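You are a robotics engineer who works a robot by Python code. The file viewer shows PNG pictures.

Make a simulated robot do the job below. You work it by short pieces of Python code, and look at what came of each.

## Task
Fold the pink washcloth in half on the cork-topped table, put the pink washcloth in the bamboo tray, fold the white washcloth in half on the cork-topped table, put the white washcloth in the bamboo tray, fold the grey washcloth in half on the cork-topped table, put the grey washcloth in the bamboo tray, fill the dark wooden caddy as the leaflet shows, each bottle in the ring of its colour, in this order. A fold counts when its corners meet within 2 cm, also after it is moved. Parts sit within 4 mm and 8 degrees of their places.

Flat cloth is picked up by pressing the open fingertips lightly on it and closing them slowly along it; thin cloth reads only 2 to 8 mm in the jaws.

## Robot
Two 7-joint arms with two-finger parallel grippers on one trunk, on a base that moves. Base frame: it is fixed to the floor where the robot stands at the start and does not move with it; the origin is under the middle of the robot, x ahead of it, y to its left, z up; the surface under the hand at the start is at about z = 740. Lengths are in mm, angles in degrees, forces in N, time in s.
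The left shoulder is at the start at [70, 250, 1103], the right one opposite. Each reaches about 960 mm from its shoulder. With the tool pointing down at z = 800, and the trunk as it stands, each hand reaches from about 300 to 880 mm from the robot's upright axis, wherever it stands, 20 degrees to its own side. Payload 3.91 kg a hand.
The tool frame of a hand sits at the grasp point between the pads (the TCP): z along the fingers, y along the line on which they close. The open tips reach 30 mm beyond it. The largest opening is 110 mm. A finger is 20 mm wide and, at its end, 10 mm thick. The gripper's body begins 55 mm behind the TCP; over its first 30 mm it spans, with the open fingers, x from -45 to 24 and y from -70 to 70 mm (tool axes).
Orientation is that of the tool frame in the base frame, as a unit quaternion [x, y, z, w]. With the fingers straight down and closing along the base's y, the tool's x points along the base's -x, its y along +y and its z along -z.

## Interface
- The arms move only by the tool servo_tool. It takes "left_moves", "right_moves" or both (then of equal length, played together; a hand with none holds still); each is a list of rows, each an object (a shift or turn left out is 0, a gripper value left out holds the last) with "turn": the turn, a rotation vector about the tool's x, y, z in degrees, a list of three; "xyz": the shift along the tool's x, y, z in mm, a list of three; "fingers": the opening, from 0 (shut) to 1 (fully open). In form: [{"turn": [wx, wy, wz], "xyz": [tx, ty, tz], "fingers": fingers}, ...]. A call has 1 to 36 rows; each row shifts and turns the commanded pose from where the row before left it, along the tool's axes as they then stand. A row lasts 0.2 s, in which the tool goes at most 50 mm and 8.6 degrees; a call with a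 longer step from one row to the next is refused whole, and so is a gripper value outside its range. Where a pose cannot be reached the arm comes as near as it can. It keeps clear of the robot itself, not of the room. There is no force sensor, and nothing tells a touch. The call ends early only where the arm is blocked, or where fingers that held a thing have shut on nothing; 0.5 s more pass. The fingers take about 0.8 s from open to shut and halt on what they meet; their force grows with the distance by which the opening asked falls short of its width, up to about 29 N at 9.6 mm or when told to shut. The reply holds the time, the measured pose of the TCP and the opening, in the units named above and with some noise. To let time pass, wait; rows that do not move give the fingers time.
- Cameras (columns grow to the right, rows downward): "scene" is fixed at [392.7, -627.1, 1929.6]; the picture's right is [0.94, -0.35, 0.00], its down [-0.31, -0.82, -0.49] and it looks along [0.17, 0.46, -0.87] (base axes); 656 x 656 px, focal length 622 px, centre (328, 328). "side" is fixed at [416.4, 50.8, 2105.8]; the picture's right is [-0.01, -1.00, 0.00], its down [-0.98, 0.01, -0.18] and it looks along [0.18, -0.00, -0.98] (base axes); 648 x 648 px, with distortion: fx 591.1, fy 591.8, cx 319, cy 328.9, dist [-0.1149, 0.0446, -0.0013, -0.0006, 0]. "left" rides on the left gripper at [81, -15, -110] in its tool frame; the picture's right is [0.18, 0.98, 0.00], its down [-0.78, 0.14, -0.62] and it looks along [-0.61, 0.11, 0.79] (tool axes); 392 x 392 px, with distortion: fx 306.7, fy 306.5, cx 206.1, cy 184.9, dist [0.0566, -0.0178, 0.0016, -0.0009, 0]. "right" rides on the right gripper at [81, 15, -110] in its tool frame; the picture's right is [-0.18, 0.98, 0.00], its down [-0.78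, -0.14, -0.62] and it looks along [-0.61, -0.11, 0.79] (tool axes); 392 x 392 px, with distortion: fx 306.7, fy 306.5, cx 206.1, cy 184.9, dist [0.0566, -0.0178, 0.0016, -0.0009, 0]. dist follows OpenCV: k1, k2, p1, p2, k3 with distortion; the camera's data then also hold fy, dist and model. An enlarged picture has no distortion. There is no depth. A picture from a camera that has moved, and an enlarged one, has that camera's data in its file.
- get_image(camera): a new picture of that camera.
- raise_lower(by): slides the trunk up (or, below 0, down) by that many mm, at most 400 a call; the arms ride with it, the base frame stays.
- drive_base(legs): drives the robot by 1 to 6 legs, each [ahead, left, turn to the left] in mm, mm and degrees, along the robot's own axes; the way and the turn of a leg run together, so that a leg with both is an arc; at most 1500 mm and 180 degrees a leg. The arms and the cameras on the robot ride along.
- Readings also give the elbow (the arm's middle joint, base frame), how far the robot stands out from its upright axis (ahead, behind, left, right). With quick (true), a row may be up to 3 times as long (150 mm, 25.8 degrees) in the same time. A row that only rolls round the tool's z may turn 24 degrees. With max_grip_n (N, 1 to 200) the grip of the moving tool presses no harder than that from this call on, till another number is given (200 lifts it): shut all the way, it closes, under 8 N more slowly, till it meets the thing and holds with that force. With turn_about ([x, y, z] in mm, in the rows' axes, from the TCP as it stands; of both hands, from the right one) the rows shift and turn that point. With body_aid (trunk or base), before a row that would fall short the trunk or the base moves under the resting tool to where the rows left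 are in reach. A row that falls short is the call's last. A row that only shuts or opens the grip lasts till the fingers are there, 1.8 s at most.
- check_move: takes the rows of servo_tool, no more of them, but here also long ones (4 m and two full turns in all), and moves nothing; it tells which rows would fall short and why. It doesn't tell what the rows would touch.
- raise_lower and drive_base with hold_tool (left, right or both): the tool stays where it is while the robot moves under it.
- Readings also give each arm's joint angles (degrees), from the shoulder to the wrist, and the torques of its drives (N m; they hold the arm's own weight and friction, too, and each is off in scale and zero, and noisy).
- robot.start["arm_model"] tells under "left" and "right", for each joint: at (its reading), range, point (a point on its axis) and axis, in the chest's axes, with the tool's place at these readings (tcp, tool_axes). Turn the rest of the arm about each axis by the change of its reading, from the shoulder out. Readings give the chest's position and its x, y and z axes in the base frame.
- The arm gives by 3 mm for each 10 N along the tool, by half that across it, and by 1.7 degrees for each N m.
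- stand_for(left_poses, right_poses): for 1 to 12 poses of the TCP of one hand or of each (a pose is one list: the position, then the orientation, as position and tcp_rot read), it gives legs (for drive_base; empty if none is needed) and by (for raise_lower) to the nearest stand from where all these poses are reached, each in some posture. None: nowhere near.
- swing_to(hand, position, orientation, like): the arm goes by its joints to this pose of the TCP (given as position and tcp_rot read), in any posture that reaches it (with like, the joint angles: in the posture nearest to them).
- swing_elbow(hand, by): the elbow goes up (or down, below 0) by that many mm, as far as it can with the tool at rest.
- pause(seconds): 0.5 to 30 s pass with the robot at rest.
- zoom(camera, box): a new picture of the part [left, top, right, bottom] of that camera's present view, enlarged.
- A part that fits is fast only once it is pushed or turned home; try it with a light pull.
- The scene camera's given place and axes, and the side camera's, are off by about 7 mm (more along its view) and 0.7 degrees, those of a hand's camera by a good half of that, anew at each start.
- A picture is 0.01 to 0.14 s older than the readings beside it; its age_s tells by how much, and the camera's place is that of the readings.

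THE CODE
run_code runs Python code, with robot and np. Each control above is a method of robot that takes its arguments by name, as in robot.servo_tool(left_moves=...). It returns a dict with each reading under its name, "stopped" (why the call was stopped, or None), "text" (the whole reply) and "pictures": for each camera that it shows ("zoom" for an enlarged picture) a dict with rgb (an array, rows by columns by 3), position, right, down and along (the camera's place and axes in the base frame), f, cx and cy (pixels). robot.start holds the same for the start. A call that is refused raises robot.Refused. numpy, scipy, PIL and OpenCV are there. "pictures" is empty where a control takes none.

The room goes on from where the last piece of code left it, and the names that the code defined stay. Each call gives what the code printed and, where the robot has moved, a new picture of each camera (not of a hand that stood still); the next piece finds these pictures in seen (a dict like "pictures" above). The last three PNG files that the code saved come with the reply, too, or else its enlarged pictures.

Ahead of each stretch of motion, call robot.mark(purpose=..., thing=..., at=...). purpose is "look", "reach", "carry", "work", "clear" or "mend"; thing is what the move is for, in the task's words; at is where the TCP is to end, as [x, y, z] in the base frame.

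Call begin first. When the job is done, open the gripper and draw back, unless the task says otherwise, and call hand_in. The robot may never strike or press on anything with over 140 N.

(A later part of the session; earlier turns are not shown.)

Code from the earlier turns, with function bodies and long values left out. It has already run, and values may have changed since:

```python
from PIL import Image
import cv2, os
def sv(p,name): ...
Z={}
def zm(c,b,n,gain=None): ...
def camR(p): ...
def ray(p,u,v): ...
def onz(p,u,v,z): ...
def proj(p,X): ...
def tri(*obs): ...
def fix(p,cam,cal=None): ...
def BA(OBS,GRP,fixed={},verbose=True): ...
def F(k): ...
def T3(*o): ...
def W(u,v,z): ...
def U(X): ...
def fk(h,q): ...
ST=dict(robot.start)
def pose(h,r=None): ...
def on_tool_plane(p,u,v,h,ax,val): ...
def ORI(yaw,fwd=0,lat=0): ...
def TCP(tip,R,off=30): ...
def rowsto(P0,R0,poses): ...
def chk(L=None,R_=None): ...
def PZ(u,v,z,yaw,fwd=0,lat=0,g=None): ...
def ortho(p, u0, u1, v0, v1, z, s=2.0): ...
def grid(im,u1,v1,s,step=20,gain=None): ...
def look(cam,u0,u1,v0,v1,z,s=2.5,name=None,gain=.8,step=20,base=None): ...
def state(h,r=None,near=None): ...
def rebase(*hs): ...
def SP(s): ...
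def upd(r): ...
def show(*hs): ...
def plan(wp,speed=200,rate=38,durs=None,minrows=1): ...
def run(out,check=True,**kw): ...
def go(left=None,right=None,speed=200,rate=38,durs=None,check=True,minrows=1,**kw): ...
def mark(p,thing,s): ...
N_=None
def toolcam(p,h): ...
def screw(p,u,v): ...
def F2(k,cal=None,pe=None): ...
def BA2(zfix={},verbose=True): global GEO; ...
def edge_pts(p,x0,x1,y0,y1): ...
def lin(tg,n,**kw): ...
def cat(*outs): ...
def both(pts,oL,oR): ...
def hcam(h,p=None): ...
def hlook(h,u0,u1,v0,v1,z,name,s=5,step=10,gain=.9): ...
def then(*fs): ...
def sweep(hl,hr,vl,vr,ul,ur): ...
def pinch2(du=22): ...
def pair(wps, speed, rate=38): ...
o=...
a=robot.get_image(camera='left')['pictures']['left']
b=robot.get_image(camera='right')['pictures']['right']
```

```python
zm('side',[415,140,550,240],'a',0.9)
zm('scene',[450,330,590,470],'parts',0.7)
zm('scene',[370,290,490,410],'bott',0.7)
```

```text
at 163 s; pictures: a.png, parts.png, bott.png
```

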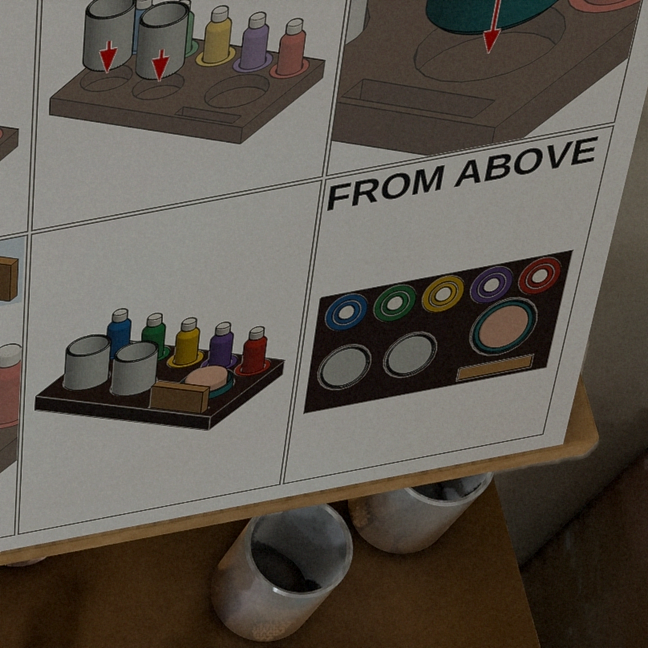

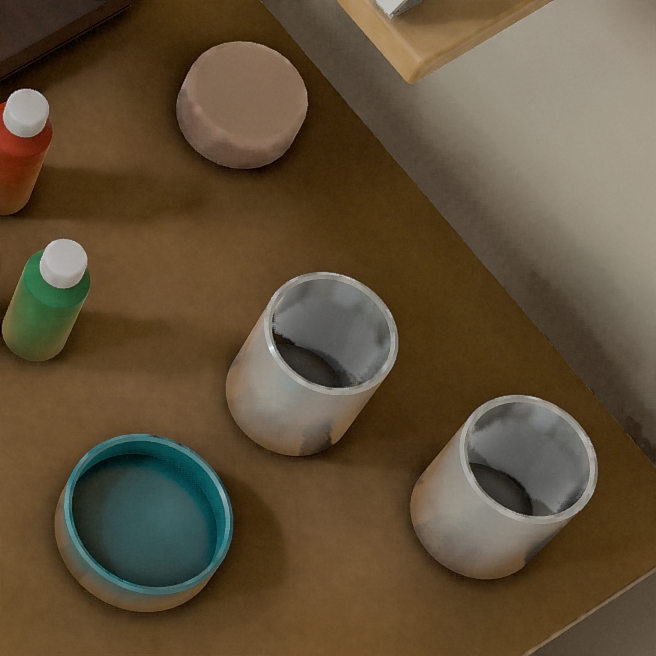

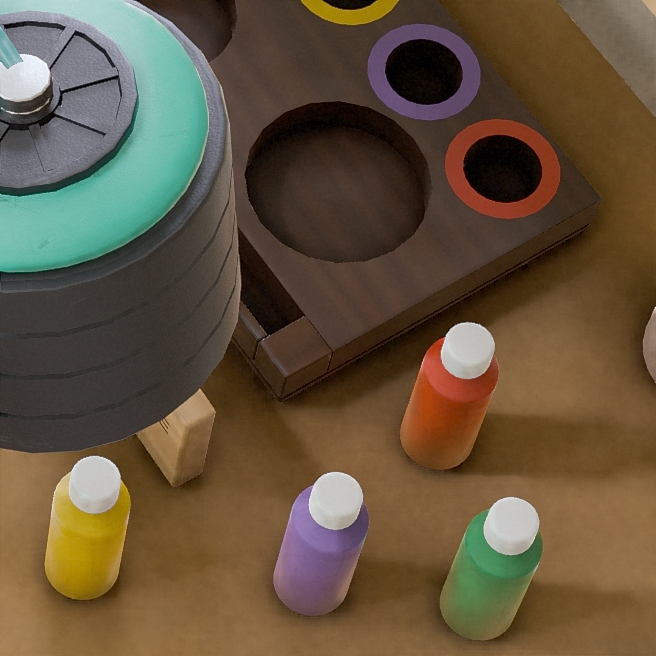

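```python
from scipy.optimize import least_squares
from scipy.ndimage import map_coordinates, gaussian_filter
def circ(u,v,z,r,ang):
    a=np.radians(ang); return np.array([W(u+r*np.cos(t),v+r*np.sin(t),z) for t in a])
def edges(p,c,ang,k=5,sig=1.0,gam=.7,thr=2.0,feat=None):
    im=np.asarray(p['rgb']).astype(float); im=255*(im/255)**gam
    if feat is not None: im=feat(im)[...,None]
    im=gaussian_filter(im,(sig,sig,0))
    P=proj(p,circ(*c,ang)); P2=proj(p,circ(*c,np.array(ang)+1.)); T=P2-P; T/=np.linalg.norm(T,axis=1)[:,None]; Nn=np.c_[T[:,1],-T[:,0]]
    s=np.arange(-k,k+.01,.25); out=[]
    H,Wd=im.shape[:2]
    for a,q,n in zip(ang,P,Nn):
        pts=q+s[:,None]*n
        if pts.min()<1 or pts[:,0].max()>Wd-2 or pts[:,1].max()>H-2: continue
        val=np.array([map_coordinates(im[...,j],[pts[:,1],pts[:,0]],order=3,prefilter=False) for j in range(im.shape[2])])
        g=np.linalg.norm(np.gradient(val,.25,axis=1),axis=0); i=g.argmax()
        if g[i]<thr or i in(0,len(s)-1): continue
        out.append(pts[i])
    return np.array(out).reshape(-1,2)
def onzU(p,pts,z): return np.array([U(onz(p,x,y,z)) for x,y in pts])
def fitc(obs,c,free='uvr',ks=(6,3,2),**kw):
    # obs: list of (p,angles)
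    c=np.array(c,float); idx=['uvzr'.index(x) for x in free]
    for k in ks:
        E=[(p,edges(p,c,a,k,**kw)) for p,a in obs]
        def res(x):
            cc=c.copy(); cc[idx]=x
            return np.concatenate([np.linalg.norm(onzU(p,e,cc[2])[:,:2]-cc[:2],axis=1)-cc[3] for p,e in E if len(e)])
        s=least_squares(res,c[idx],loss='soft_l1',f_scale=.2); c[idx]=s.x
    return c.round(2),round(float(np.median(abs(s.fun))),2),len(s.fun)
def ov(p,cs,name,sc=1,gam=.7,lines=()):
    im=(255*(np.asarray(p['rgb'])/255.)**gam).astype('uint8'); im=cv2.resize(im,None,fx=sc,fy=sc,interpolation=cv2.INTER_CUBIC)
    for c in cs:
        for q in proj(p,circ(*c,np.arange(0,360,10))): cv2.circle(im,tuple(int(round(x*16)) for x in (q+.5)*sc-.5),16,(0,255,0),-1,cv2.LINE_AA,4)
    for a,b in lines:
        q=(proj(p,[W(*a),W(*b)])+.5)*sc-.5; cv2.line(im,tuple(int(x*16) for x in q[0]),tuple(int(x*16) for x in q[1]),(255,0,255),1,cv2.LINE_AA,4)
    if name: Image.fromarray(im).save(name+'.png')
    return im
A360=np.arange(0,360,6.)
pp=fix(Z['parts'],'scene'); pb=fix(Z['bott'],'scene'); ps=fix(Z['a'],'side')
for nm,pt,z in [('t1 top',(331,333),815),('t2 top',(530,459),815),('t1 bot',(293,392),741),('t2 bot',(478,513),741),('dish top',(148,514),767),('dish bot',(141,531),741),('soap top',(243,90),763),('soap bot',(240,110),741)]:
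    print(nm,U(onz(pp,*pt,z)))
print('t1 side',U(onz(ps,300,545,815)), U(tri((pp,331,333),(ps,300,547))[0]))
```

```text
t1 top [ 791.8 -479.8  815. ]
t2 top [ 825.  -562.9  815. ]
t1 bot [ 795.6 -478.6  741. ]
t2 bot [ 827.7 -561.3  741. ]
dish top [ 698.9 -494.6  767. ]
dish bot [ 701.6 -494.6  741. ]
soap top [ 857.4 -358.2  763. ]
soap bot [ 861.1 -359.3  741. ]
t1 side [ 792.7 -479.6  815. ] [ 791.9 -479.6  814.4]
at 163 s; pictures: none, as the robot has not moved
```

```python
res={}
# outer rims: far arc (silhouette), near arc
def azs(p,u,v):
    c=U(np.array(p['position'])); return np.degrees(np.arctan2(c[1]-v,c[0]-u))
def arc(p,u,v,near,w=80):
    a=azs(p,u,v)+(0 if near else 180); return np.arange(a-w,a+w+.1,4.)
for nm,(u,v,zt,r) in dict(t1=(792,-479.7,814,27.5),t2=(825,-563,814,27.5),dish=(699,-494.6,765,34.5),soap=(858,-358.5,761,27)).items():
    cb=fitc([(pp,arc(pp,u,v,True,85))],(u,v,741,r),'uvr',ks=(8,4,2))
    ct=fitc([(pp,arc(pp,u,v,False,85))],(cb[0][0],cb[0][1],zt,cb[0][3]),'z',ks=(8,4,2))
    ct2=fitc([(pp,arc(pp,u,v,False,85))],ct[0],'uvr',ks=(3,2))
    print(nm,cb,ct,ct2); res[nm]=(cb[0],ct2[0])
ov(pp,[c for v in res.values() for c in v],'a',2)
rs=[]
for nm,(u,v,r) in dict(dish=(767.9,-231.3,36),red=(826.6,-260.1,15),redo=(826.6,-260.1,22),pur=(826.7,-207.9,15),puro=(826.7,-207.9,22)).items():
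    c=fitc([(pb,A360)],(u,v,764,r),'uvr',thr=1); print(nm,c); rs.append(c[0])
for nm,(u,v) in dict(yellow=(600,-309),purple=(669,-358),green=(717,-398),red=(745,-334)).items():
    cb=fitc([(pb,arc(pb,u,v,True,85))],(u,v,741,13.7),'uvr',ks=(8,4,2)); ct=fitc([(pb,arc(pb,u,v,False,85))],(u,v,819,9),'uvr',ks=(8,4,2))
    print(nm,cb,ct); rs+= [cb[0],ct[0],(ct[0][0],ct[0][1],800,13.7)]
ov(pb,rs,'b',2)
```

```text
t1 (array([ 793. , -478.9,  741. ,   27.1]), 0.01, 43) (array([ 793. , -478.9,  812.5,   27.1]), 0.0, 43) (array([ 793. , -479. ,  812.5,   27.1]), 0.02, 43)
t2 (array([ 825.8, -561.8,  741. ,   27.1]), 0.0, 43) (array([ 825.8, -561.8,  812.5,   27.1]), 0.0, 43) (array([ 825.7, -561.9,  812.5,   27.2]), 0.0, 43)
dish (array([ 700.1, -493.8,  741. ,   34.6]), 0.0, 43) (array([ 700.1, -493.8,  757.4,   34.6]), 0.22, 29) (array([ 699.5, -494.1,  757.4,   35.3]), 0.16, 33)
soap (array([ 858.2, -360.1,  741. ,   27.1]), 0.02, 43) (array([ 858.2, -360.1,  761.3,   27.1]), 0.12, 43) (array([ 858.5, -360. ,  761.3,   26.8]), 0.1, 43)
dish (array([ 768.3, -231. ,  764. ,   36.3]), 0.12, 60)
red (array([ 826.7, -259.9,  764. ,   15.3]), 0.01, 60)
redo (array([ 826.7, -259.9,  764. ,   22.5]), 0.01, 60)
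pur (array([ 826.5, -207.7,  764. ,   15.3]), 0.0, 60)
puro (array([ 826.6, -207.7,  764. ,   22.5]), 0.0, 60)
yellow (array([ 599.3, -308.2,  741. ,   14. ]), 0.0, 43) (array([ 599.6, -308. ,  819. ,    9.1]), 0.0, 43)
purple (array([ 669.5, -357.9,  741. ,   14. ]), 0.0, 43) (array([ 669.8, -357.8,  819. ,    9.1]), 0.0, 43)
green (array([ 717.1, -398.1,  741. ,   14. ]), 0.0, 43) (array([ 717.4, -398. ,  819. ,    9. ]), 0.0, 43)
red (array([ 745.4, -333.7,  741. ,   14.1]), 0.01, 43) (array([ 745.8, -333.5,  819. ,    9. ]), 0.01, 43)
at 163 s; pictures: a.png, b.png
```

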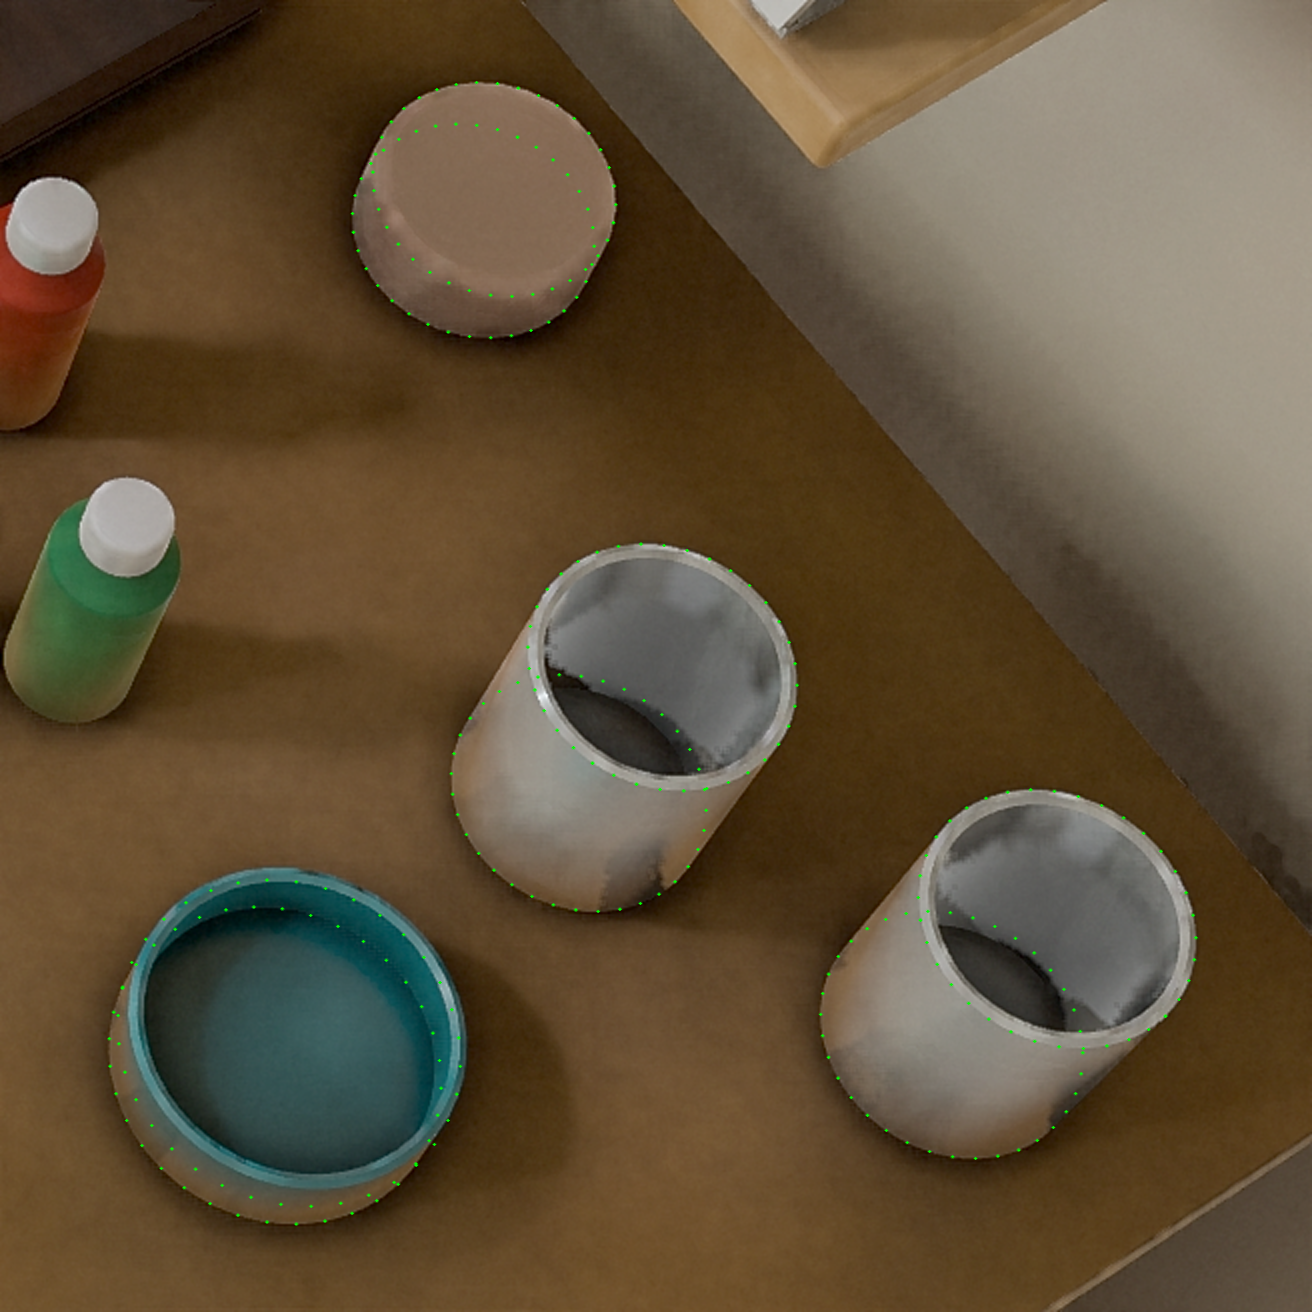

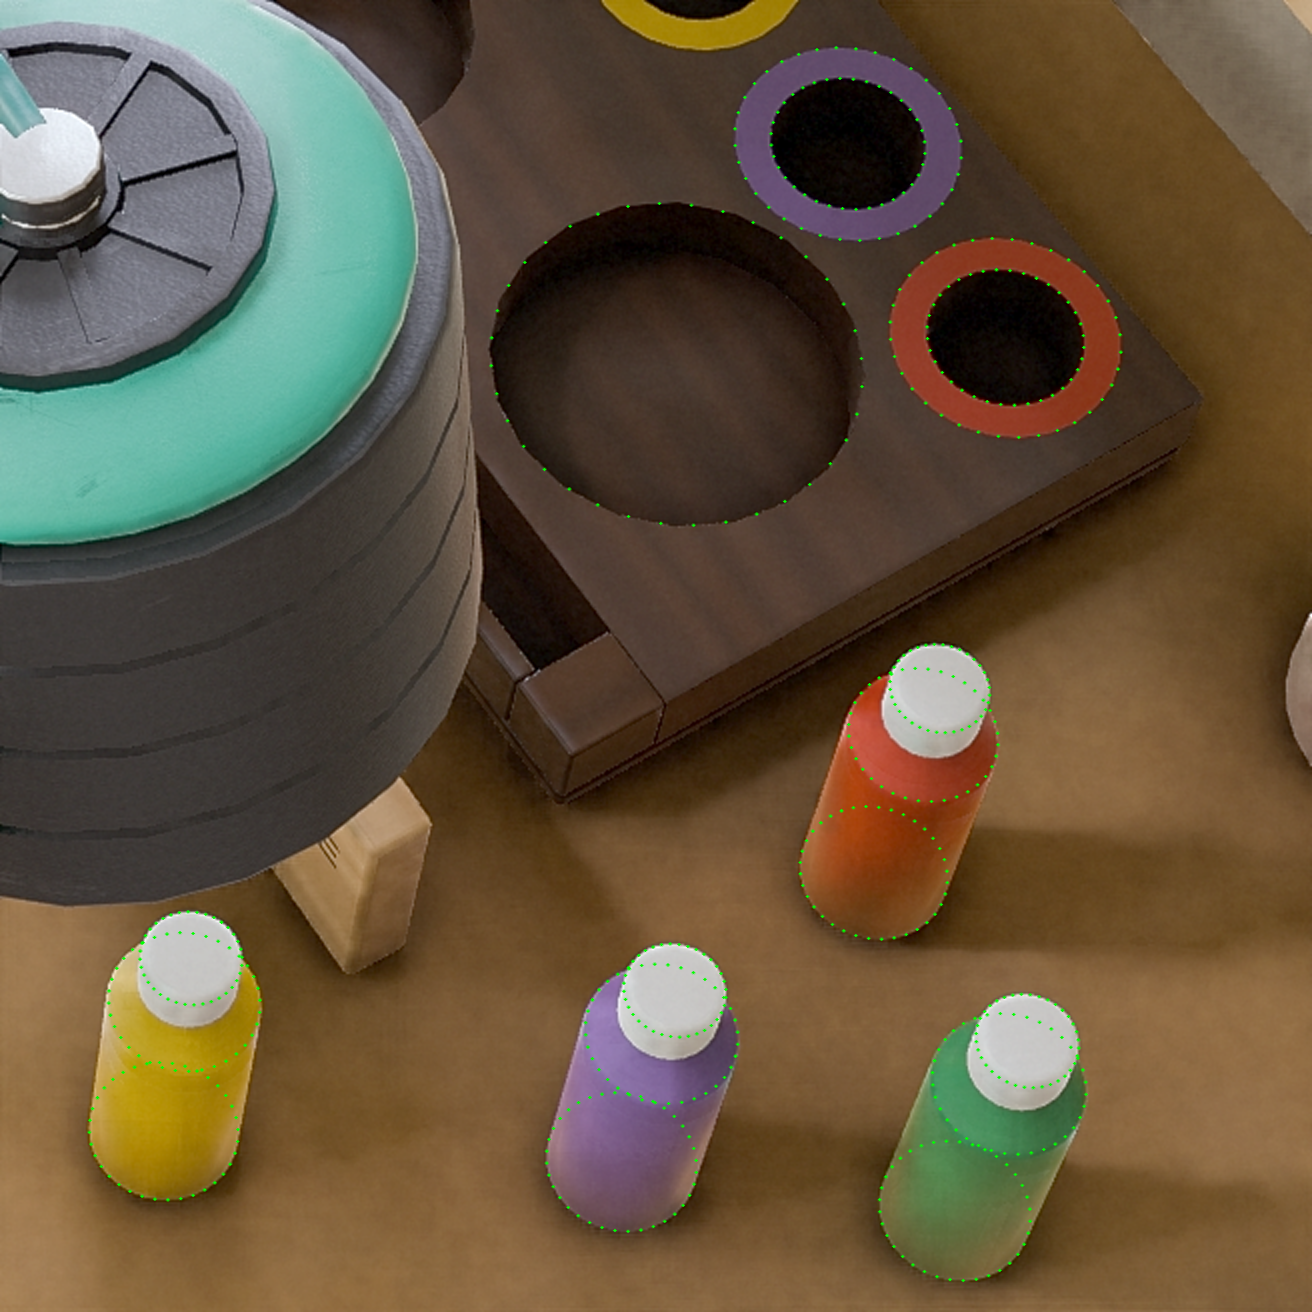

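```python
OBJ=dict(blue=(637,-8),yellow=(599.4,-308.1),purple=(669.6,-357.9),green=(717.2,-398.1),red=(745.5,-333.6),t1=(793,-479),t2=(825.8,-561.8),dish=(700.1,-493.8),soap=(858.2,-360.1))
RING=dict(blue=(826.1,-51.4),green=(826.2,-103.7),yellow=(826.5,-155.7),purple=(826.6,-207.7),red=(826.7,-259.9))
seq=[(640,-8,838,0,30,0),(648,-8,784,0,30,0),(837,-51,825,0,30,0),(837,-51,788,0,30,0),(728,-398,784,0,30,0),(837,-104,788,0,30,0),(610,-308,784,0,30,0),(837,-260,788,0,30,0),(836,-562,790,0,30,0),(764,-59,795,0,30,0),(710,-494,755,0,30,0),(868,-360,755,0,30,0),(660,-260,770,0,30,0)]
print(chk(R_=[PZ(*s,48) for s in seq]))
print(ST['chest'] if 'chest' in ST else [k for k in ST])
print([ (j['range']) for j in robot.start['arm_model']['right']['joints']] if 'joints' in robot.start['arm_model']['right'] else robot.start['arm_model']['right'])
```

```text
every row is in reach
['stopped', 'text', 'time_s', 'left_position', 'left_tcp_rot', 'left_opening', 'left_joint angles', 'left_joint torques', 'left_elbow', 'right_position', 'right_tcp_rot', 'right_opening', 'right_joint angles', 'right_joint torques', 'right_elbow', 'trunk travel left (down, up)', 'robot x, y, heading', 'stands out', 'chest position', 'chest axes', 'pictures', 'arm_model', "left joints allow a turn about the tool's z of", "right joints allow a turn about the tool's z of"]
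{'at': [108.98, 50.01, -92.57, 108.67, -75.07, 97.39, -121.1], 'range': [[-66.0, 170.0], [-23.0, 147.0], [-147.0, 147.0], [2.0, 144.0], [-164.0, 164.0], [-115.0, 115.0], [-172.0, 172.0]], 'point': [[65.7, -174.1, 0.6], [65.7, -249.7, 0.7], [138.5, -341.6, 26.1], [323.2, -543.3, 89.5], [399.2, -452.7, 110.3], [526.1, -237.9, 143.2], [526.7, -238.2, 88.2]], 'axis': [[0.0, -1.0, 0.0003], [0.329, -0.0003, -0.9443], [0.6068, -0.7662, 0.2116], [-0.2962, 0.0291, 0.9547], [0.5045, 0.8535, 0.1306], [-0.8599, 0.5103, -0.0125], [0.0117, -0.0047, -0.9999]], 'slides': [False, False, False, False, False, False, False], 'tcp': [528.3, -238.8, -46.8], 'tool_axes': [[-0.9999, -0.0073, -0.0117], [-0.0073, 1.0, -0.0048], [0.0117, -0.0047, -0.9999]]}
at 163 s; pictures: scene, side
```

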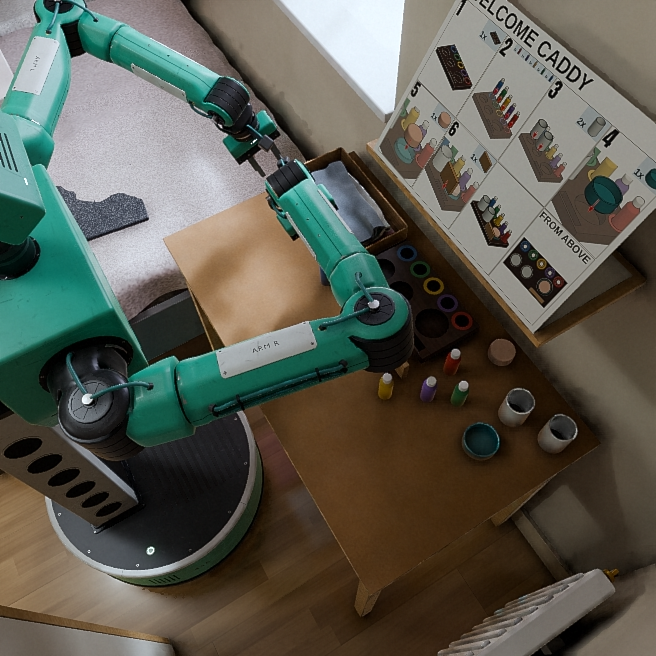

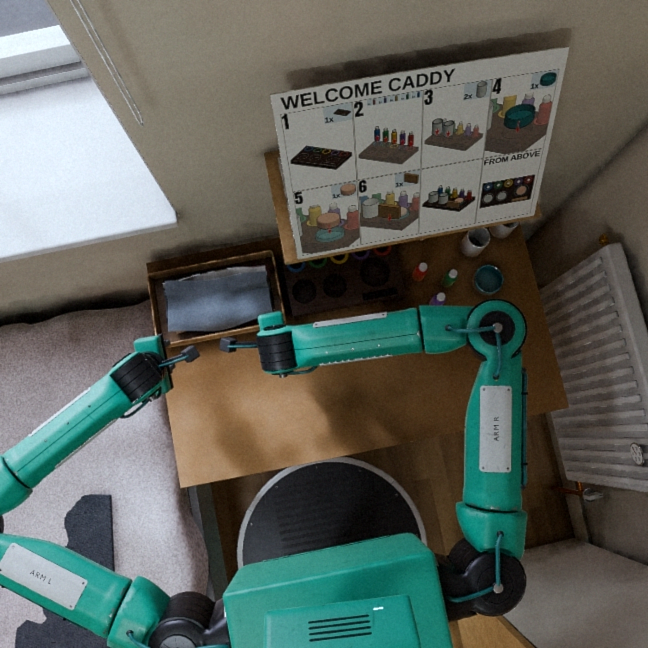

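```python
mark('reach','blue bottle',(648,-8,784,0,30,0))
go(right=[(615,0,858,25,27,1,48),(619,-8,834,0,30,0,48)],speed=120,rate=40)
show('right')
zm('scene',[335,215,395,275],'c',0.6)
p,im=look('side',680,860,-20,160,770,4,'s0',1.0)
ph=hcam('right'); ov(ph,[(637,-8,819+4,9),(637,-8,741+4,14),(637,-8,804,14)],'h',3)
```

```text
right meas [618.2  -7.  834.1   0.   30.2   0.   49. ] cmd [619.  -8. 834.   0.  30.   0.  48.] 
   q [  85.3   20.5  -97.5  115.9 -128.2   87.4   98.3] tq [21.56, 0.36, 10.3, 1.89, -0.47, 0.01, 0.01] elbow [ 521.4 -375.4 1068.8]
at 166 s; pictures: scene, right, side, c.png, s0.png, h.png
```

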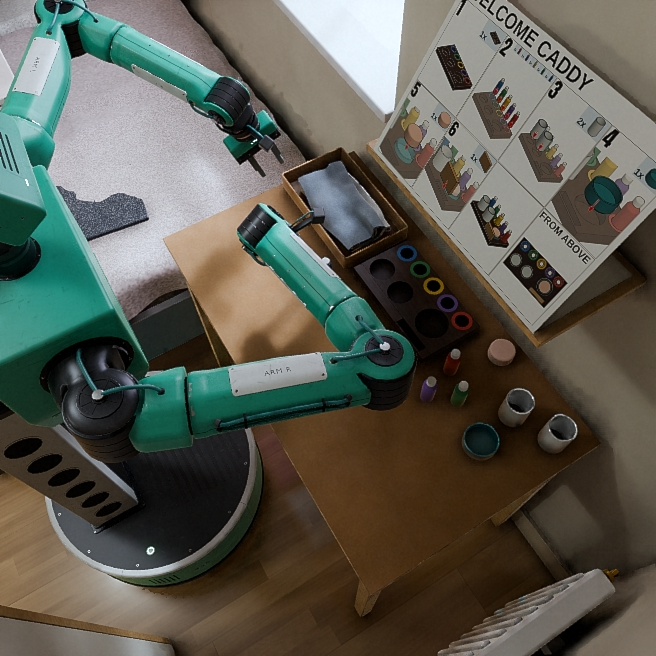

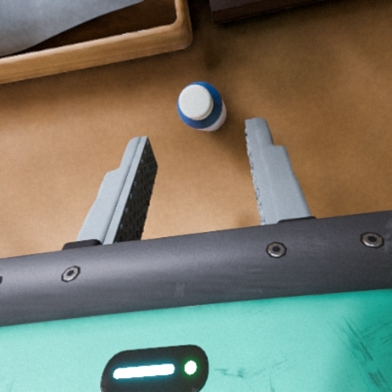

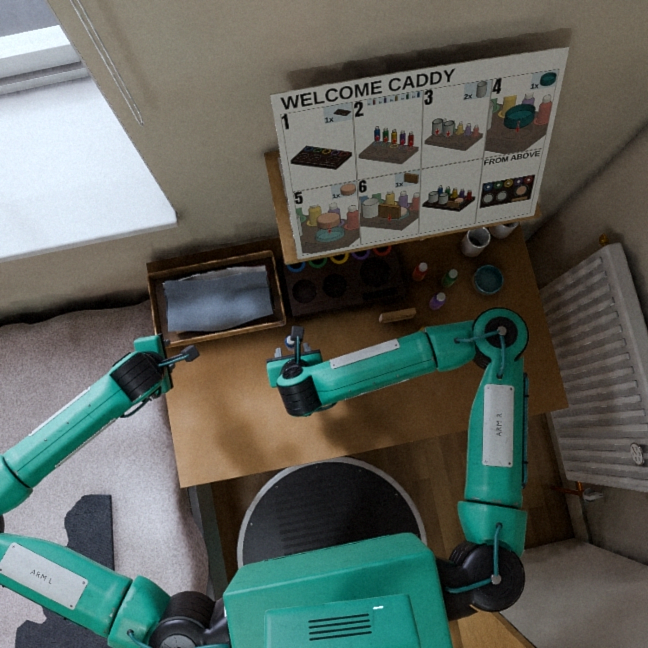

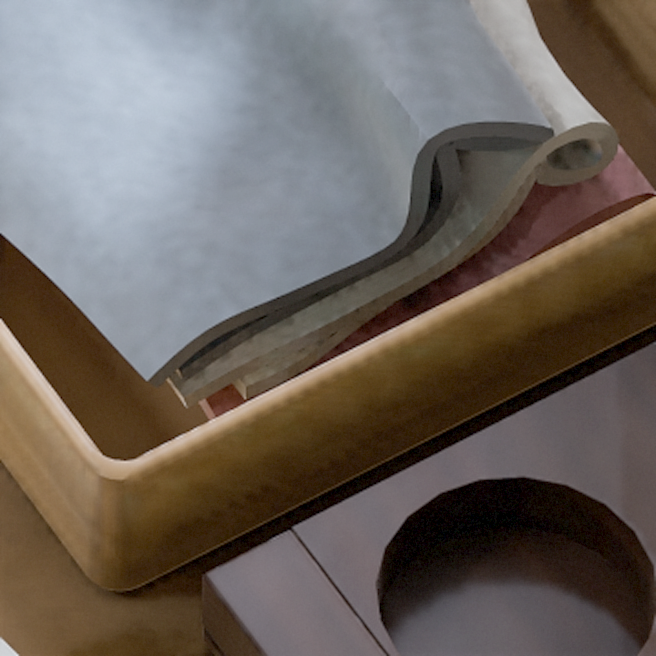

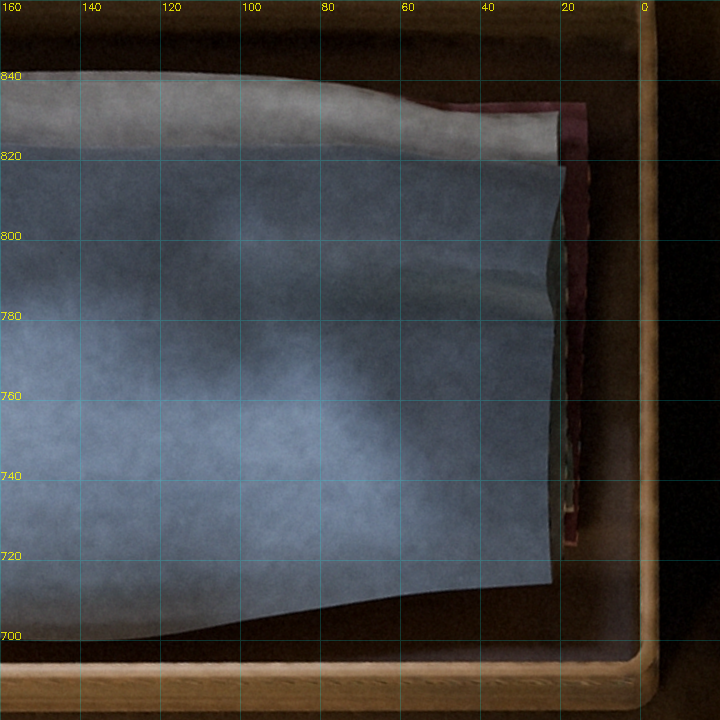

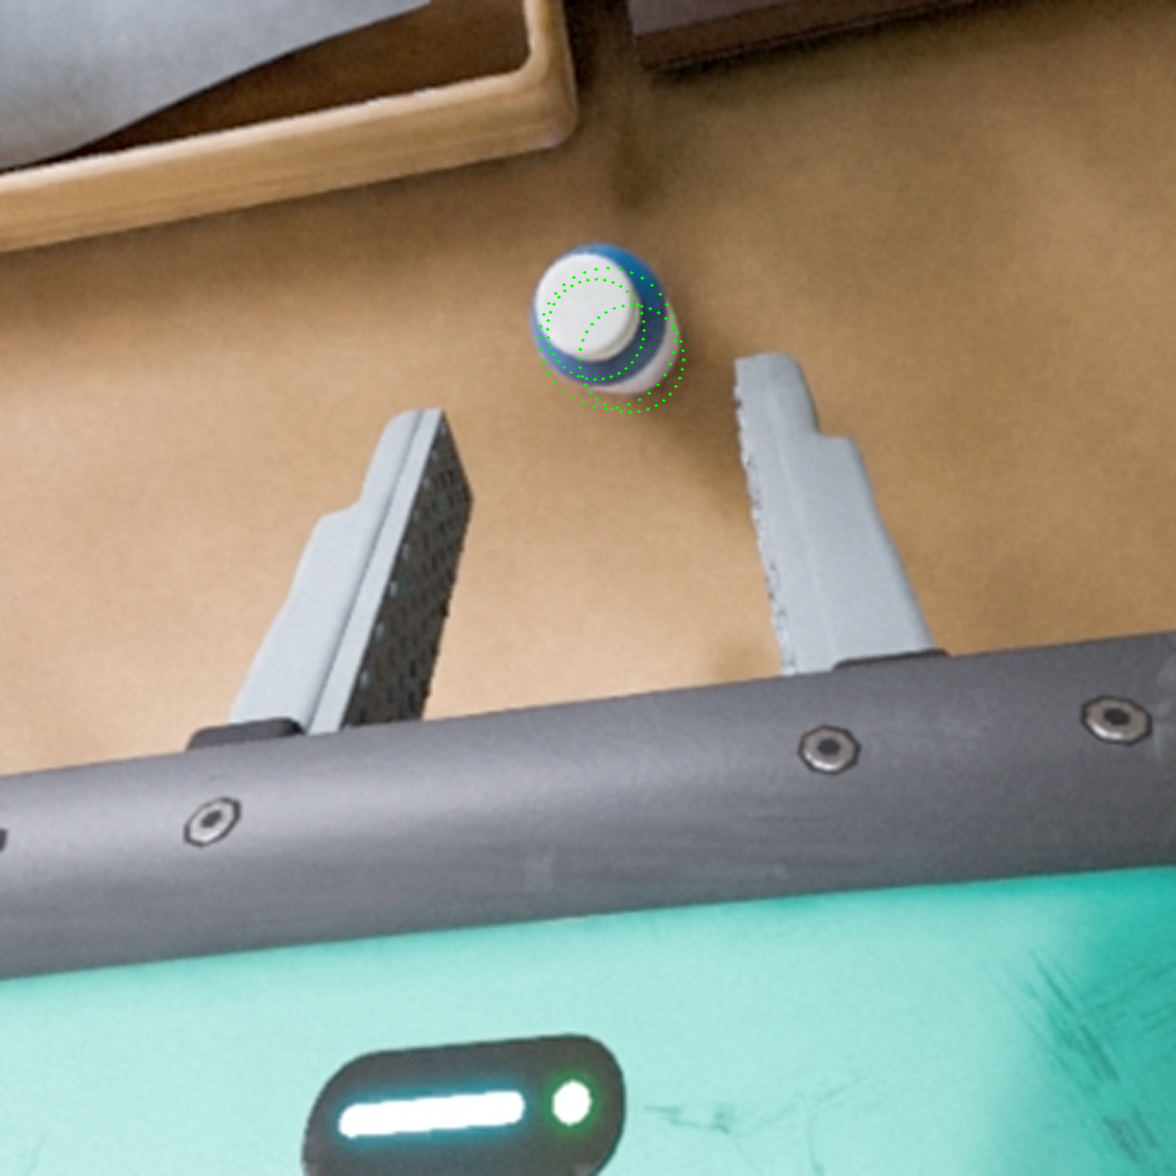

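```python
def hz(X,half,h='right',name=None):
    b=hcam(h); q=proj(b,W(*X)); d=np.dot(W(*X)-b['position'],b['along']); k=max(33,half*b['f']/d)
    box=np.round([q[0]-k,q[1]-k,q[0]+k,q[1]+k]).astype(int)
    for i in(0,1):
        if box[i]<0: box[i+2]-=box[i]; box[i]=0
        if box[i+2]>392: box[i]-=box[i+2]-392; box[i+2]=392
    p=fix(robot.zoom(camera=h,box=[int(x) for x in box.clip(0,392)])['pictures']['zoom'],h)
    if name: Z[name]=p
    return p
pz=hz((641,-7,805),20)
cap=fitc([(pz,np.r_[-60:200:4.])],(641.5,-6.5,823,9.05),'uvr',ks=(10,4,2)); print('cap',cap)
sh=fitc([(pz,A360)],(cap[0][0],cap[0][1],804,14),'uvr',ks=(10,4,2)); print('sh',sh)
bs=fitc([(pz,np.r_[170:280:3.])],(cap[0][0],cap[0][1],745,14),'uv',ks=(10,4,2)); print('base',bs)
print('cam',U(pz['position']))
ov(pz,[cap[0],sh[0],bs[0]],'h',2,gam=1)
```

```text
cap (array([641.3,  -7. , 823. ,   9.1]), 0.02, 64)
sh (array([641.4,  -7.2, 804. ,  14. ]), 0.03, 57)
base (array([641.8,  -7.8, 745. ,  14. ]), 0.03, 37)
cam [616.7 -26.5 996.5]
at 166 s; pictures: h.png
```

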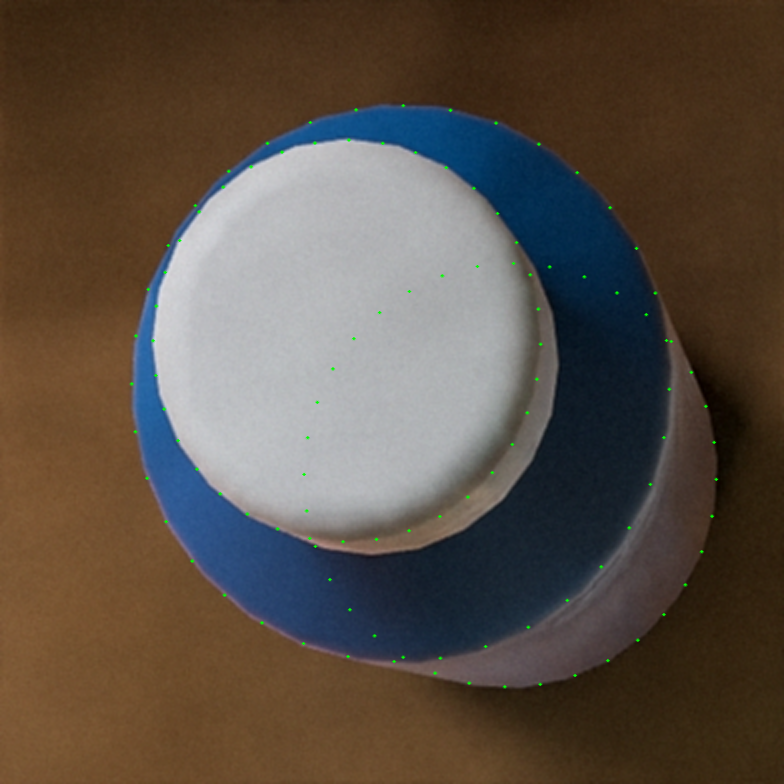

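```python
mark('reach','blue bottle',(648.4,-7.4,784,0,30,0))
o=then(lambda:plan({'right':[(648.6,-7.6,784,0,30,0,N_)]},speed=90),lambda:lin({'right':(N_,)*6+(0,)},1))
o['right'][0][-1]={'fingers':0.}
run(o,max_grip_n=12)
show('right')
def inhand(c0,zcap):
    pz=hz((c0[0],c0[1],zcap-15),20)
    cap=fitc([(pz,np.r_[-50:190:4.])],(c0[0],c0[1],zcap,9.07),'uvr',ks=(10,4,2))
    sh=fitc([(pz,np.r_[-55:56:3.,125:236:3.])],(cap[0][0],cap[0][1],zcap-19,14),'uvr',ks=(8,4,2))
    print('cap',cap,'sh',sh,'cam',U(pz['position']))
    return pz,cap[0],sh[0]
pz,cap,sh=inhand((641.4,-7.2),823); ov(pz,[cap,sh,(sh[0],sh[1],745,14)],'h',2,gam=1)
```

```text
right meas [648.3  -7.2 783.7   0.   30.1   0.1  26.9] cmd [648.6  -7.6 784.    0.   30.    0.    0. ] 
   q [  81.2   19.9 -100.6  108.9 -133.    81.6   95.6] tq [21.38, 0.2, 10.6, 2.28, -0.64, 0.05, 0.09] elbow [ 519.  -371.9 1045.1]
cap (array([641.4,  -6.2, 823. ,   9.3]), 0.05, 47) sh (array([641.7,  -6.5, 804. ,  14. ]), 0.04, 69) cam [647.5 -26.3 946.4]
at 170 s; pictures: scene, right, side, h.png
```

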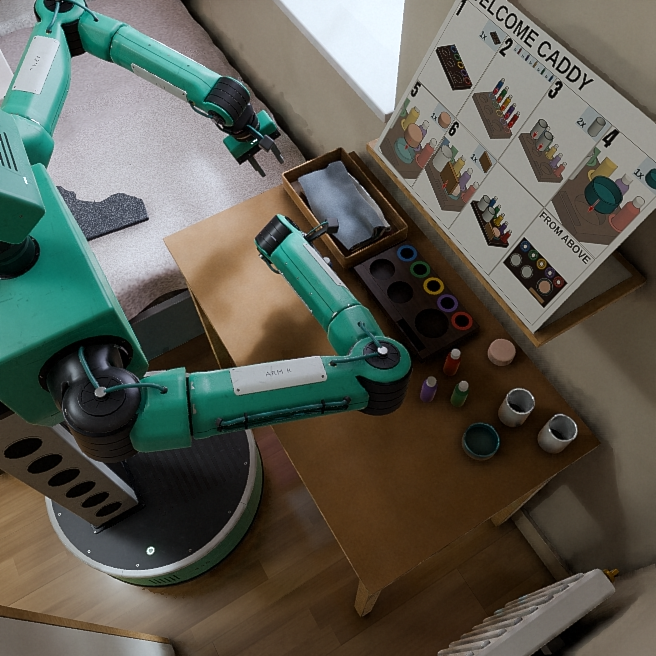

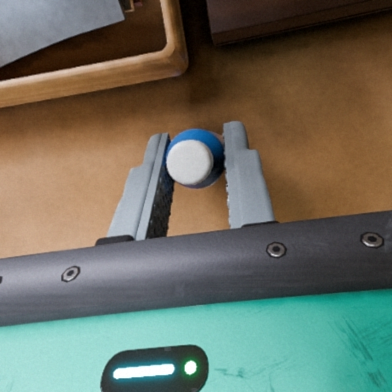

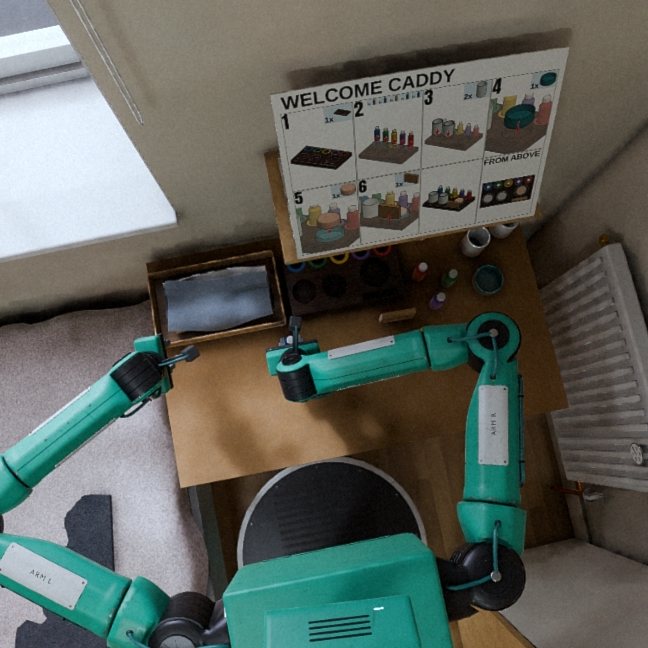

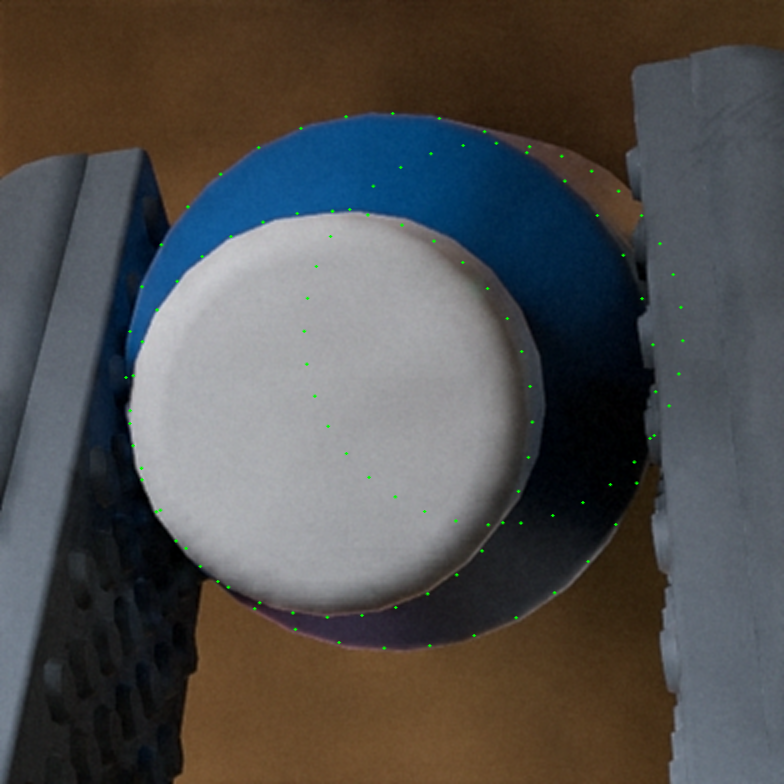

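```python
def tocam(p,Xu): return (W(*Xu)-p['position'])@camR(p)
def fromcam(p,c): return U(p['position']+camR(p)@c)
HELD=dict(base=tocam(pz,(sh[0]+.4,sh[1]-.6,745)),sh=tocam(pz,sh[:3]))
mark('carry','blue bottle',(836.8,-50.8,790,0,30,0))
go(right=[(652,-18,812,N_,N_,N_,N_),(705,-47,829,N_,N_,N_,N_),(836.8,-50.8,819,N_,N_,N_,N_)],speed=[100,150,160])
show('right')
ph=hcam('right'); print('base',fromcam(ph,HELD['base']),'sh',fromcam(ph,HELD['sh']))
pz=hz((828,-70,770),62)
ov(pz,[(u+4.4,v+.8,768,22.5) for u,v in RING.values()]+[(*fromcam(pz,HELD['sh']),14)],'h',2,gam=.7)
zm('scene',[375,215,435,275],'c',0.7)
```

```text
right meas [836.5 -50.2 819.5   0.1  29.9   0.2  26.9] cmd [836.8 -50.8 819.    0.   30.    0.    0. ] 
   q [  84.6   18.3  -95.5   78.6 -121.5   68.4   67.8] tq [25.83, 0.51, 9.93, 0.54, -0.56, -0.4, 0.22] elbow [ 525.1 -360.9 1066. ]
base [830.  -50.2 780.6] sh [829.8 -49.7 839.6]
at 172 s; pictures: scene, right, side, h.png, c.png
```

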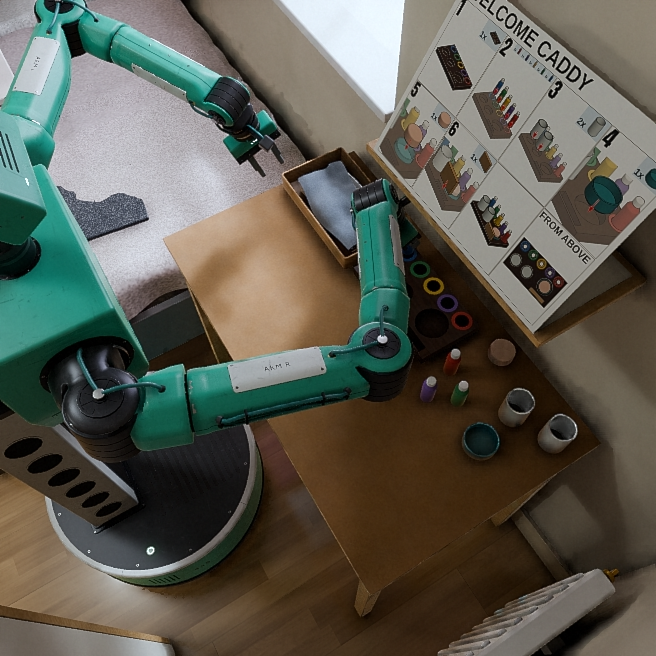

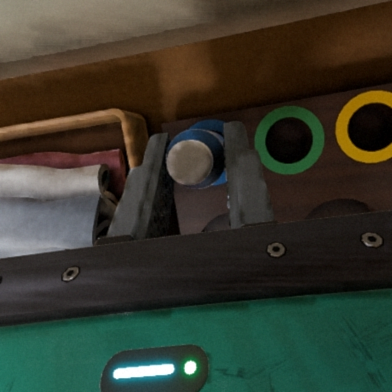

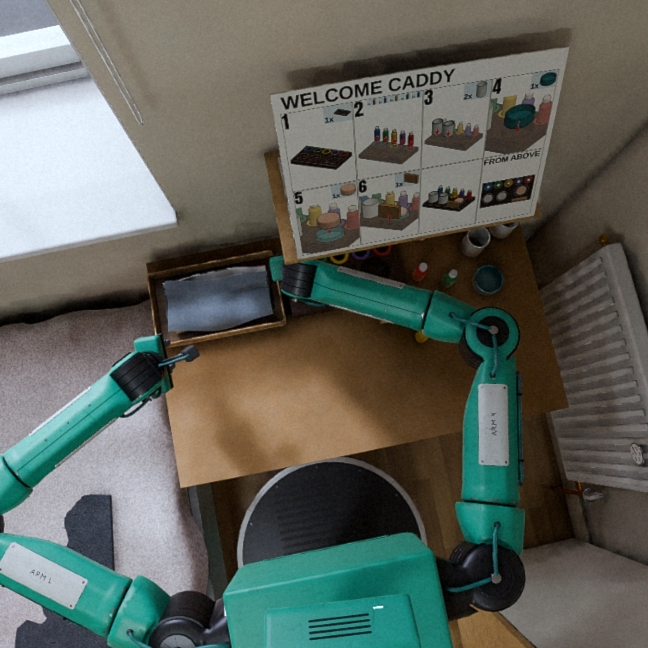

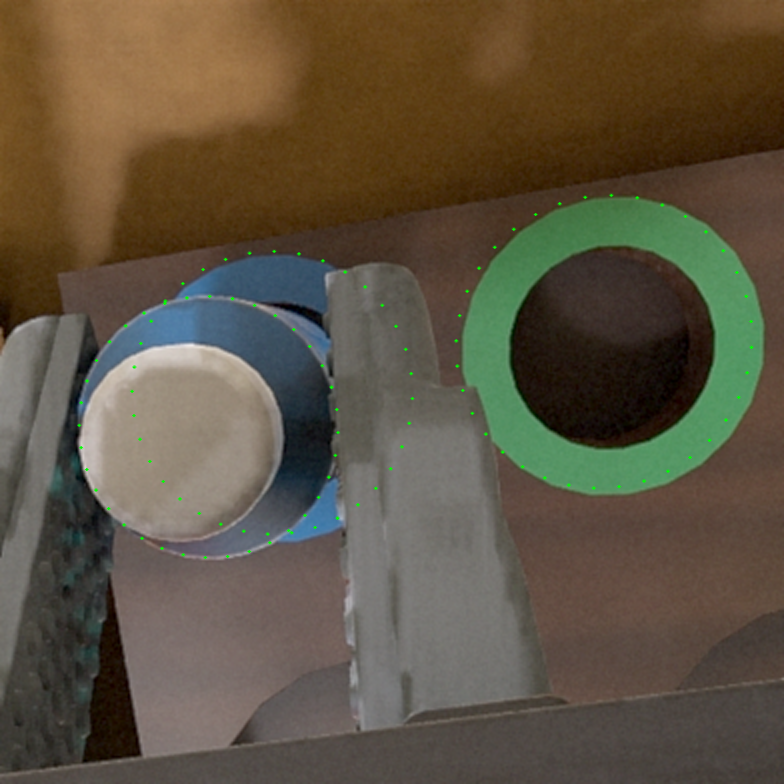

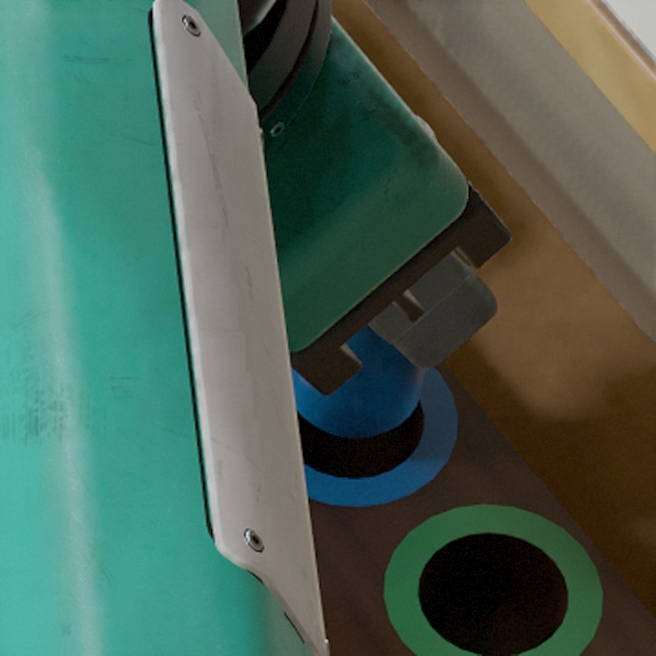

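```python
g=fitc([(pz,np.r_[-200:95:4.])],(829.7,-103.8,768,22.5),'uvz',ks=(8,3,2)); print('green',g)
gi=fitc([(pz,A360)],(*g[0][:3],15.3),'uvr',ks=(4,2)); print('green in',gi)
b=fitc([(pz,np.r_[-30:45:3.,185:205:3.])],(g[0][0]-.1,g[0][1]+52.2,g[0][2],22.5),'uv',ks=(4,2),thr=1); print('blue',b)
print('held base',fromcam(pz,HELD['base']),'sh pred',fromcam(pz,HELD['sh']))
s=fromcam(pz,HELD['sh']); print('sh now',fitc([(pz,np.r_[-55:56:3.,125:236:3.])],(*s,14),'uvr',ks=(4,2)))
pc=fix(Z['c'],'scene')
rb=fitc([(pc,np.r_[-150:-20:3.])],(826.1,-51.4,764,22.5),'uv',thr=1); print('scene blue ring',rb)
rg=fitc([(pc,A360)],(826.2,-103.7,764,22.5),'uv',thr=1); print('scene green ring',rg)
for z in (774,776,778):
    bb=fitc([(pc,np.r_[-185:-60:3.])],(826,-51,z,14),'uv',thr=1); print(z,bb)
ov(pc,[rb[0],rg[0],bb[0]],'c',2,gam=.6)
```

```text
green (array([ 829.8, -103.6,  771.7,   22.5]), 0.07, 74)
green in (array([ 829.9, -103.6,  771.7,   15.3]), 0.0, 60)
blue (array([829.5, -51.4, 771.7,  22.5]), 0.05, 30)
held base [830.  -50.2 780.6] sh pred [829.8 -49.7 839.6]
sh now (array([829.8, -49.5, 839.6,  14.1]), 0.15, 66)
scene blue ring (array([826.3, -51.2, 764. ,  22.5]), 0.05, 43)
scene green ring (array([ 826.4, -103.4,  764. ,   22.5]), 0.05, 43)
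774 (array([826.9, -49.6, 774. ,  14. ]), 0.06, 31)
776 (array([826.1, -50.8, 776. ,  14. ]), 0.06, 40)
778 (array([825.2, -51.9, 778. ,  14. ]), 0.06, 40)
at 172 s; pictures: c.png
```

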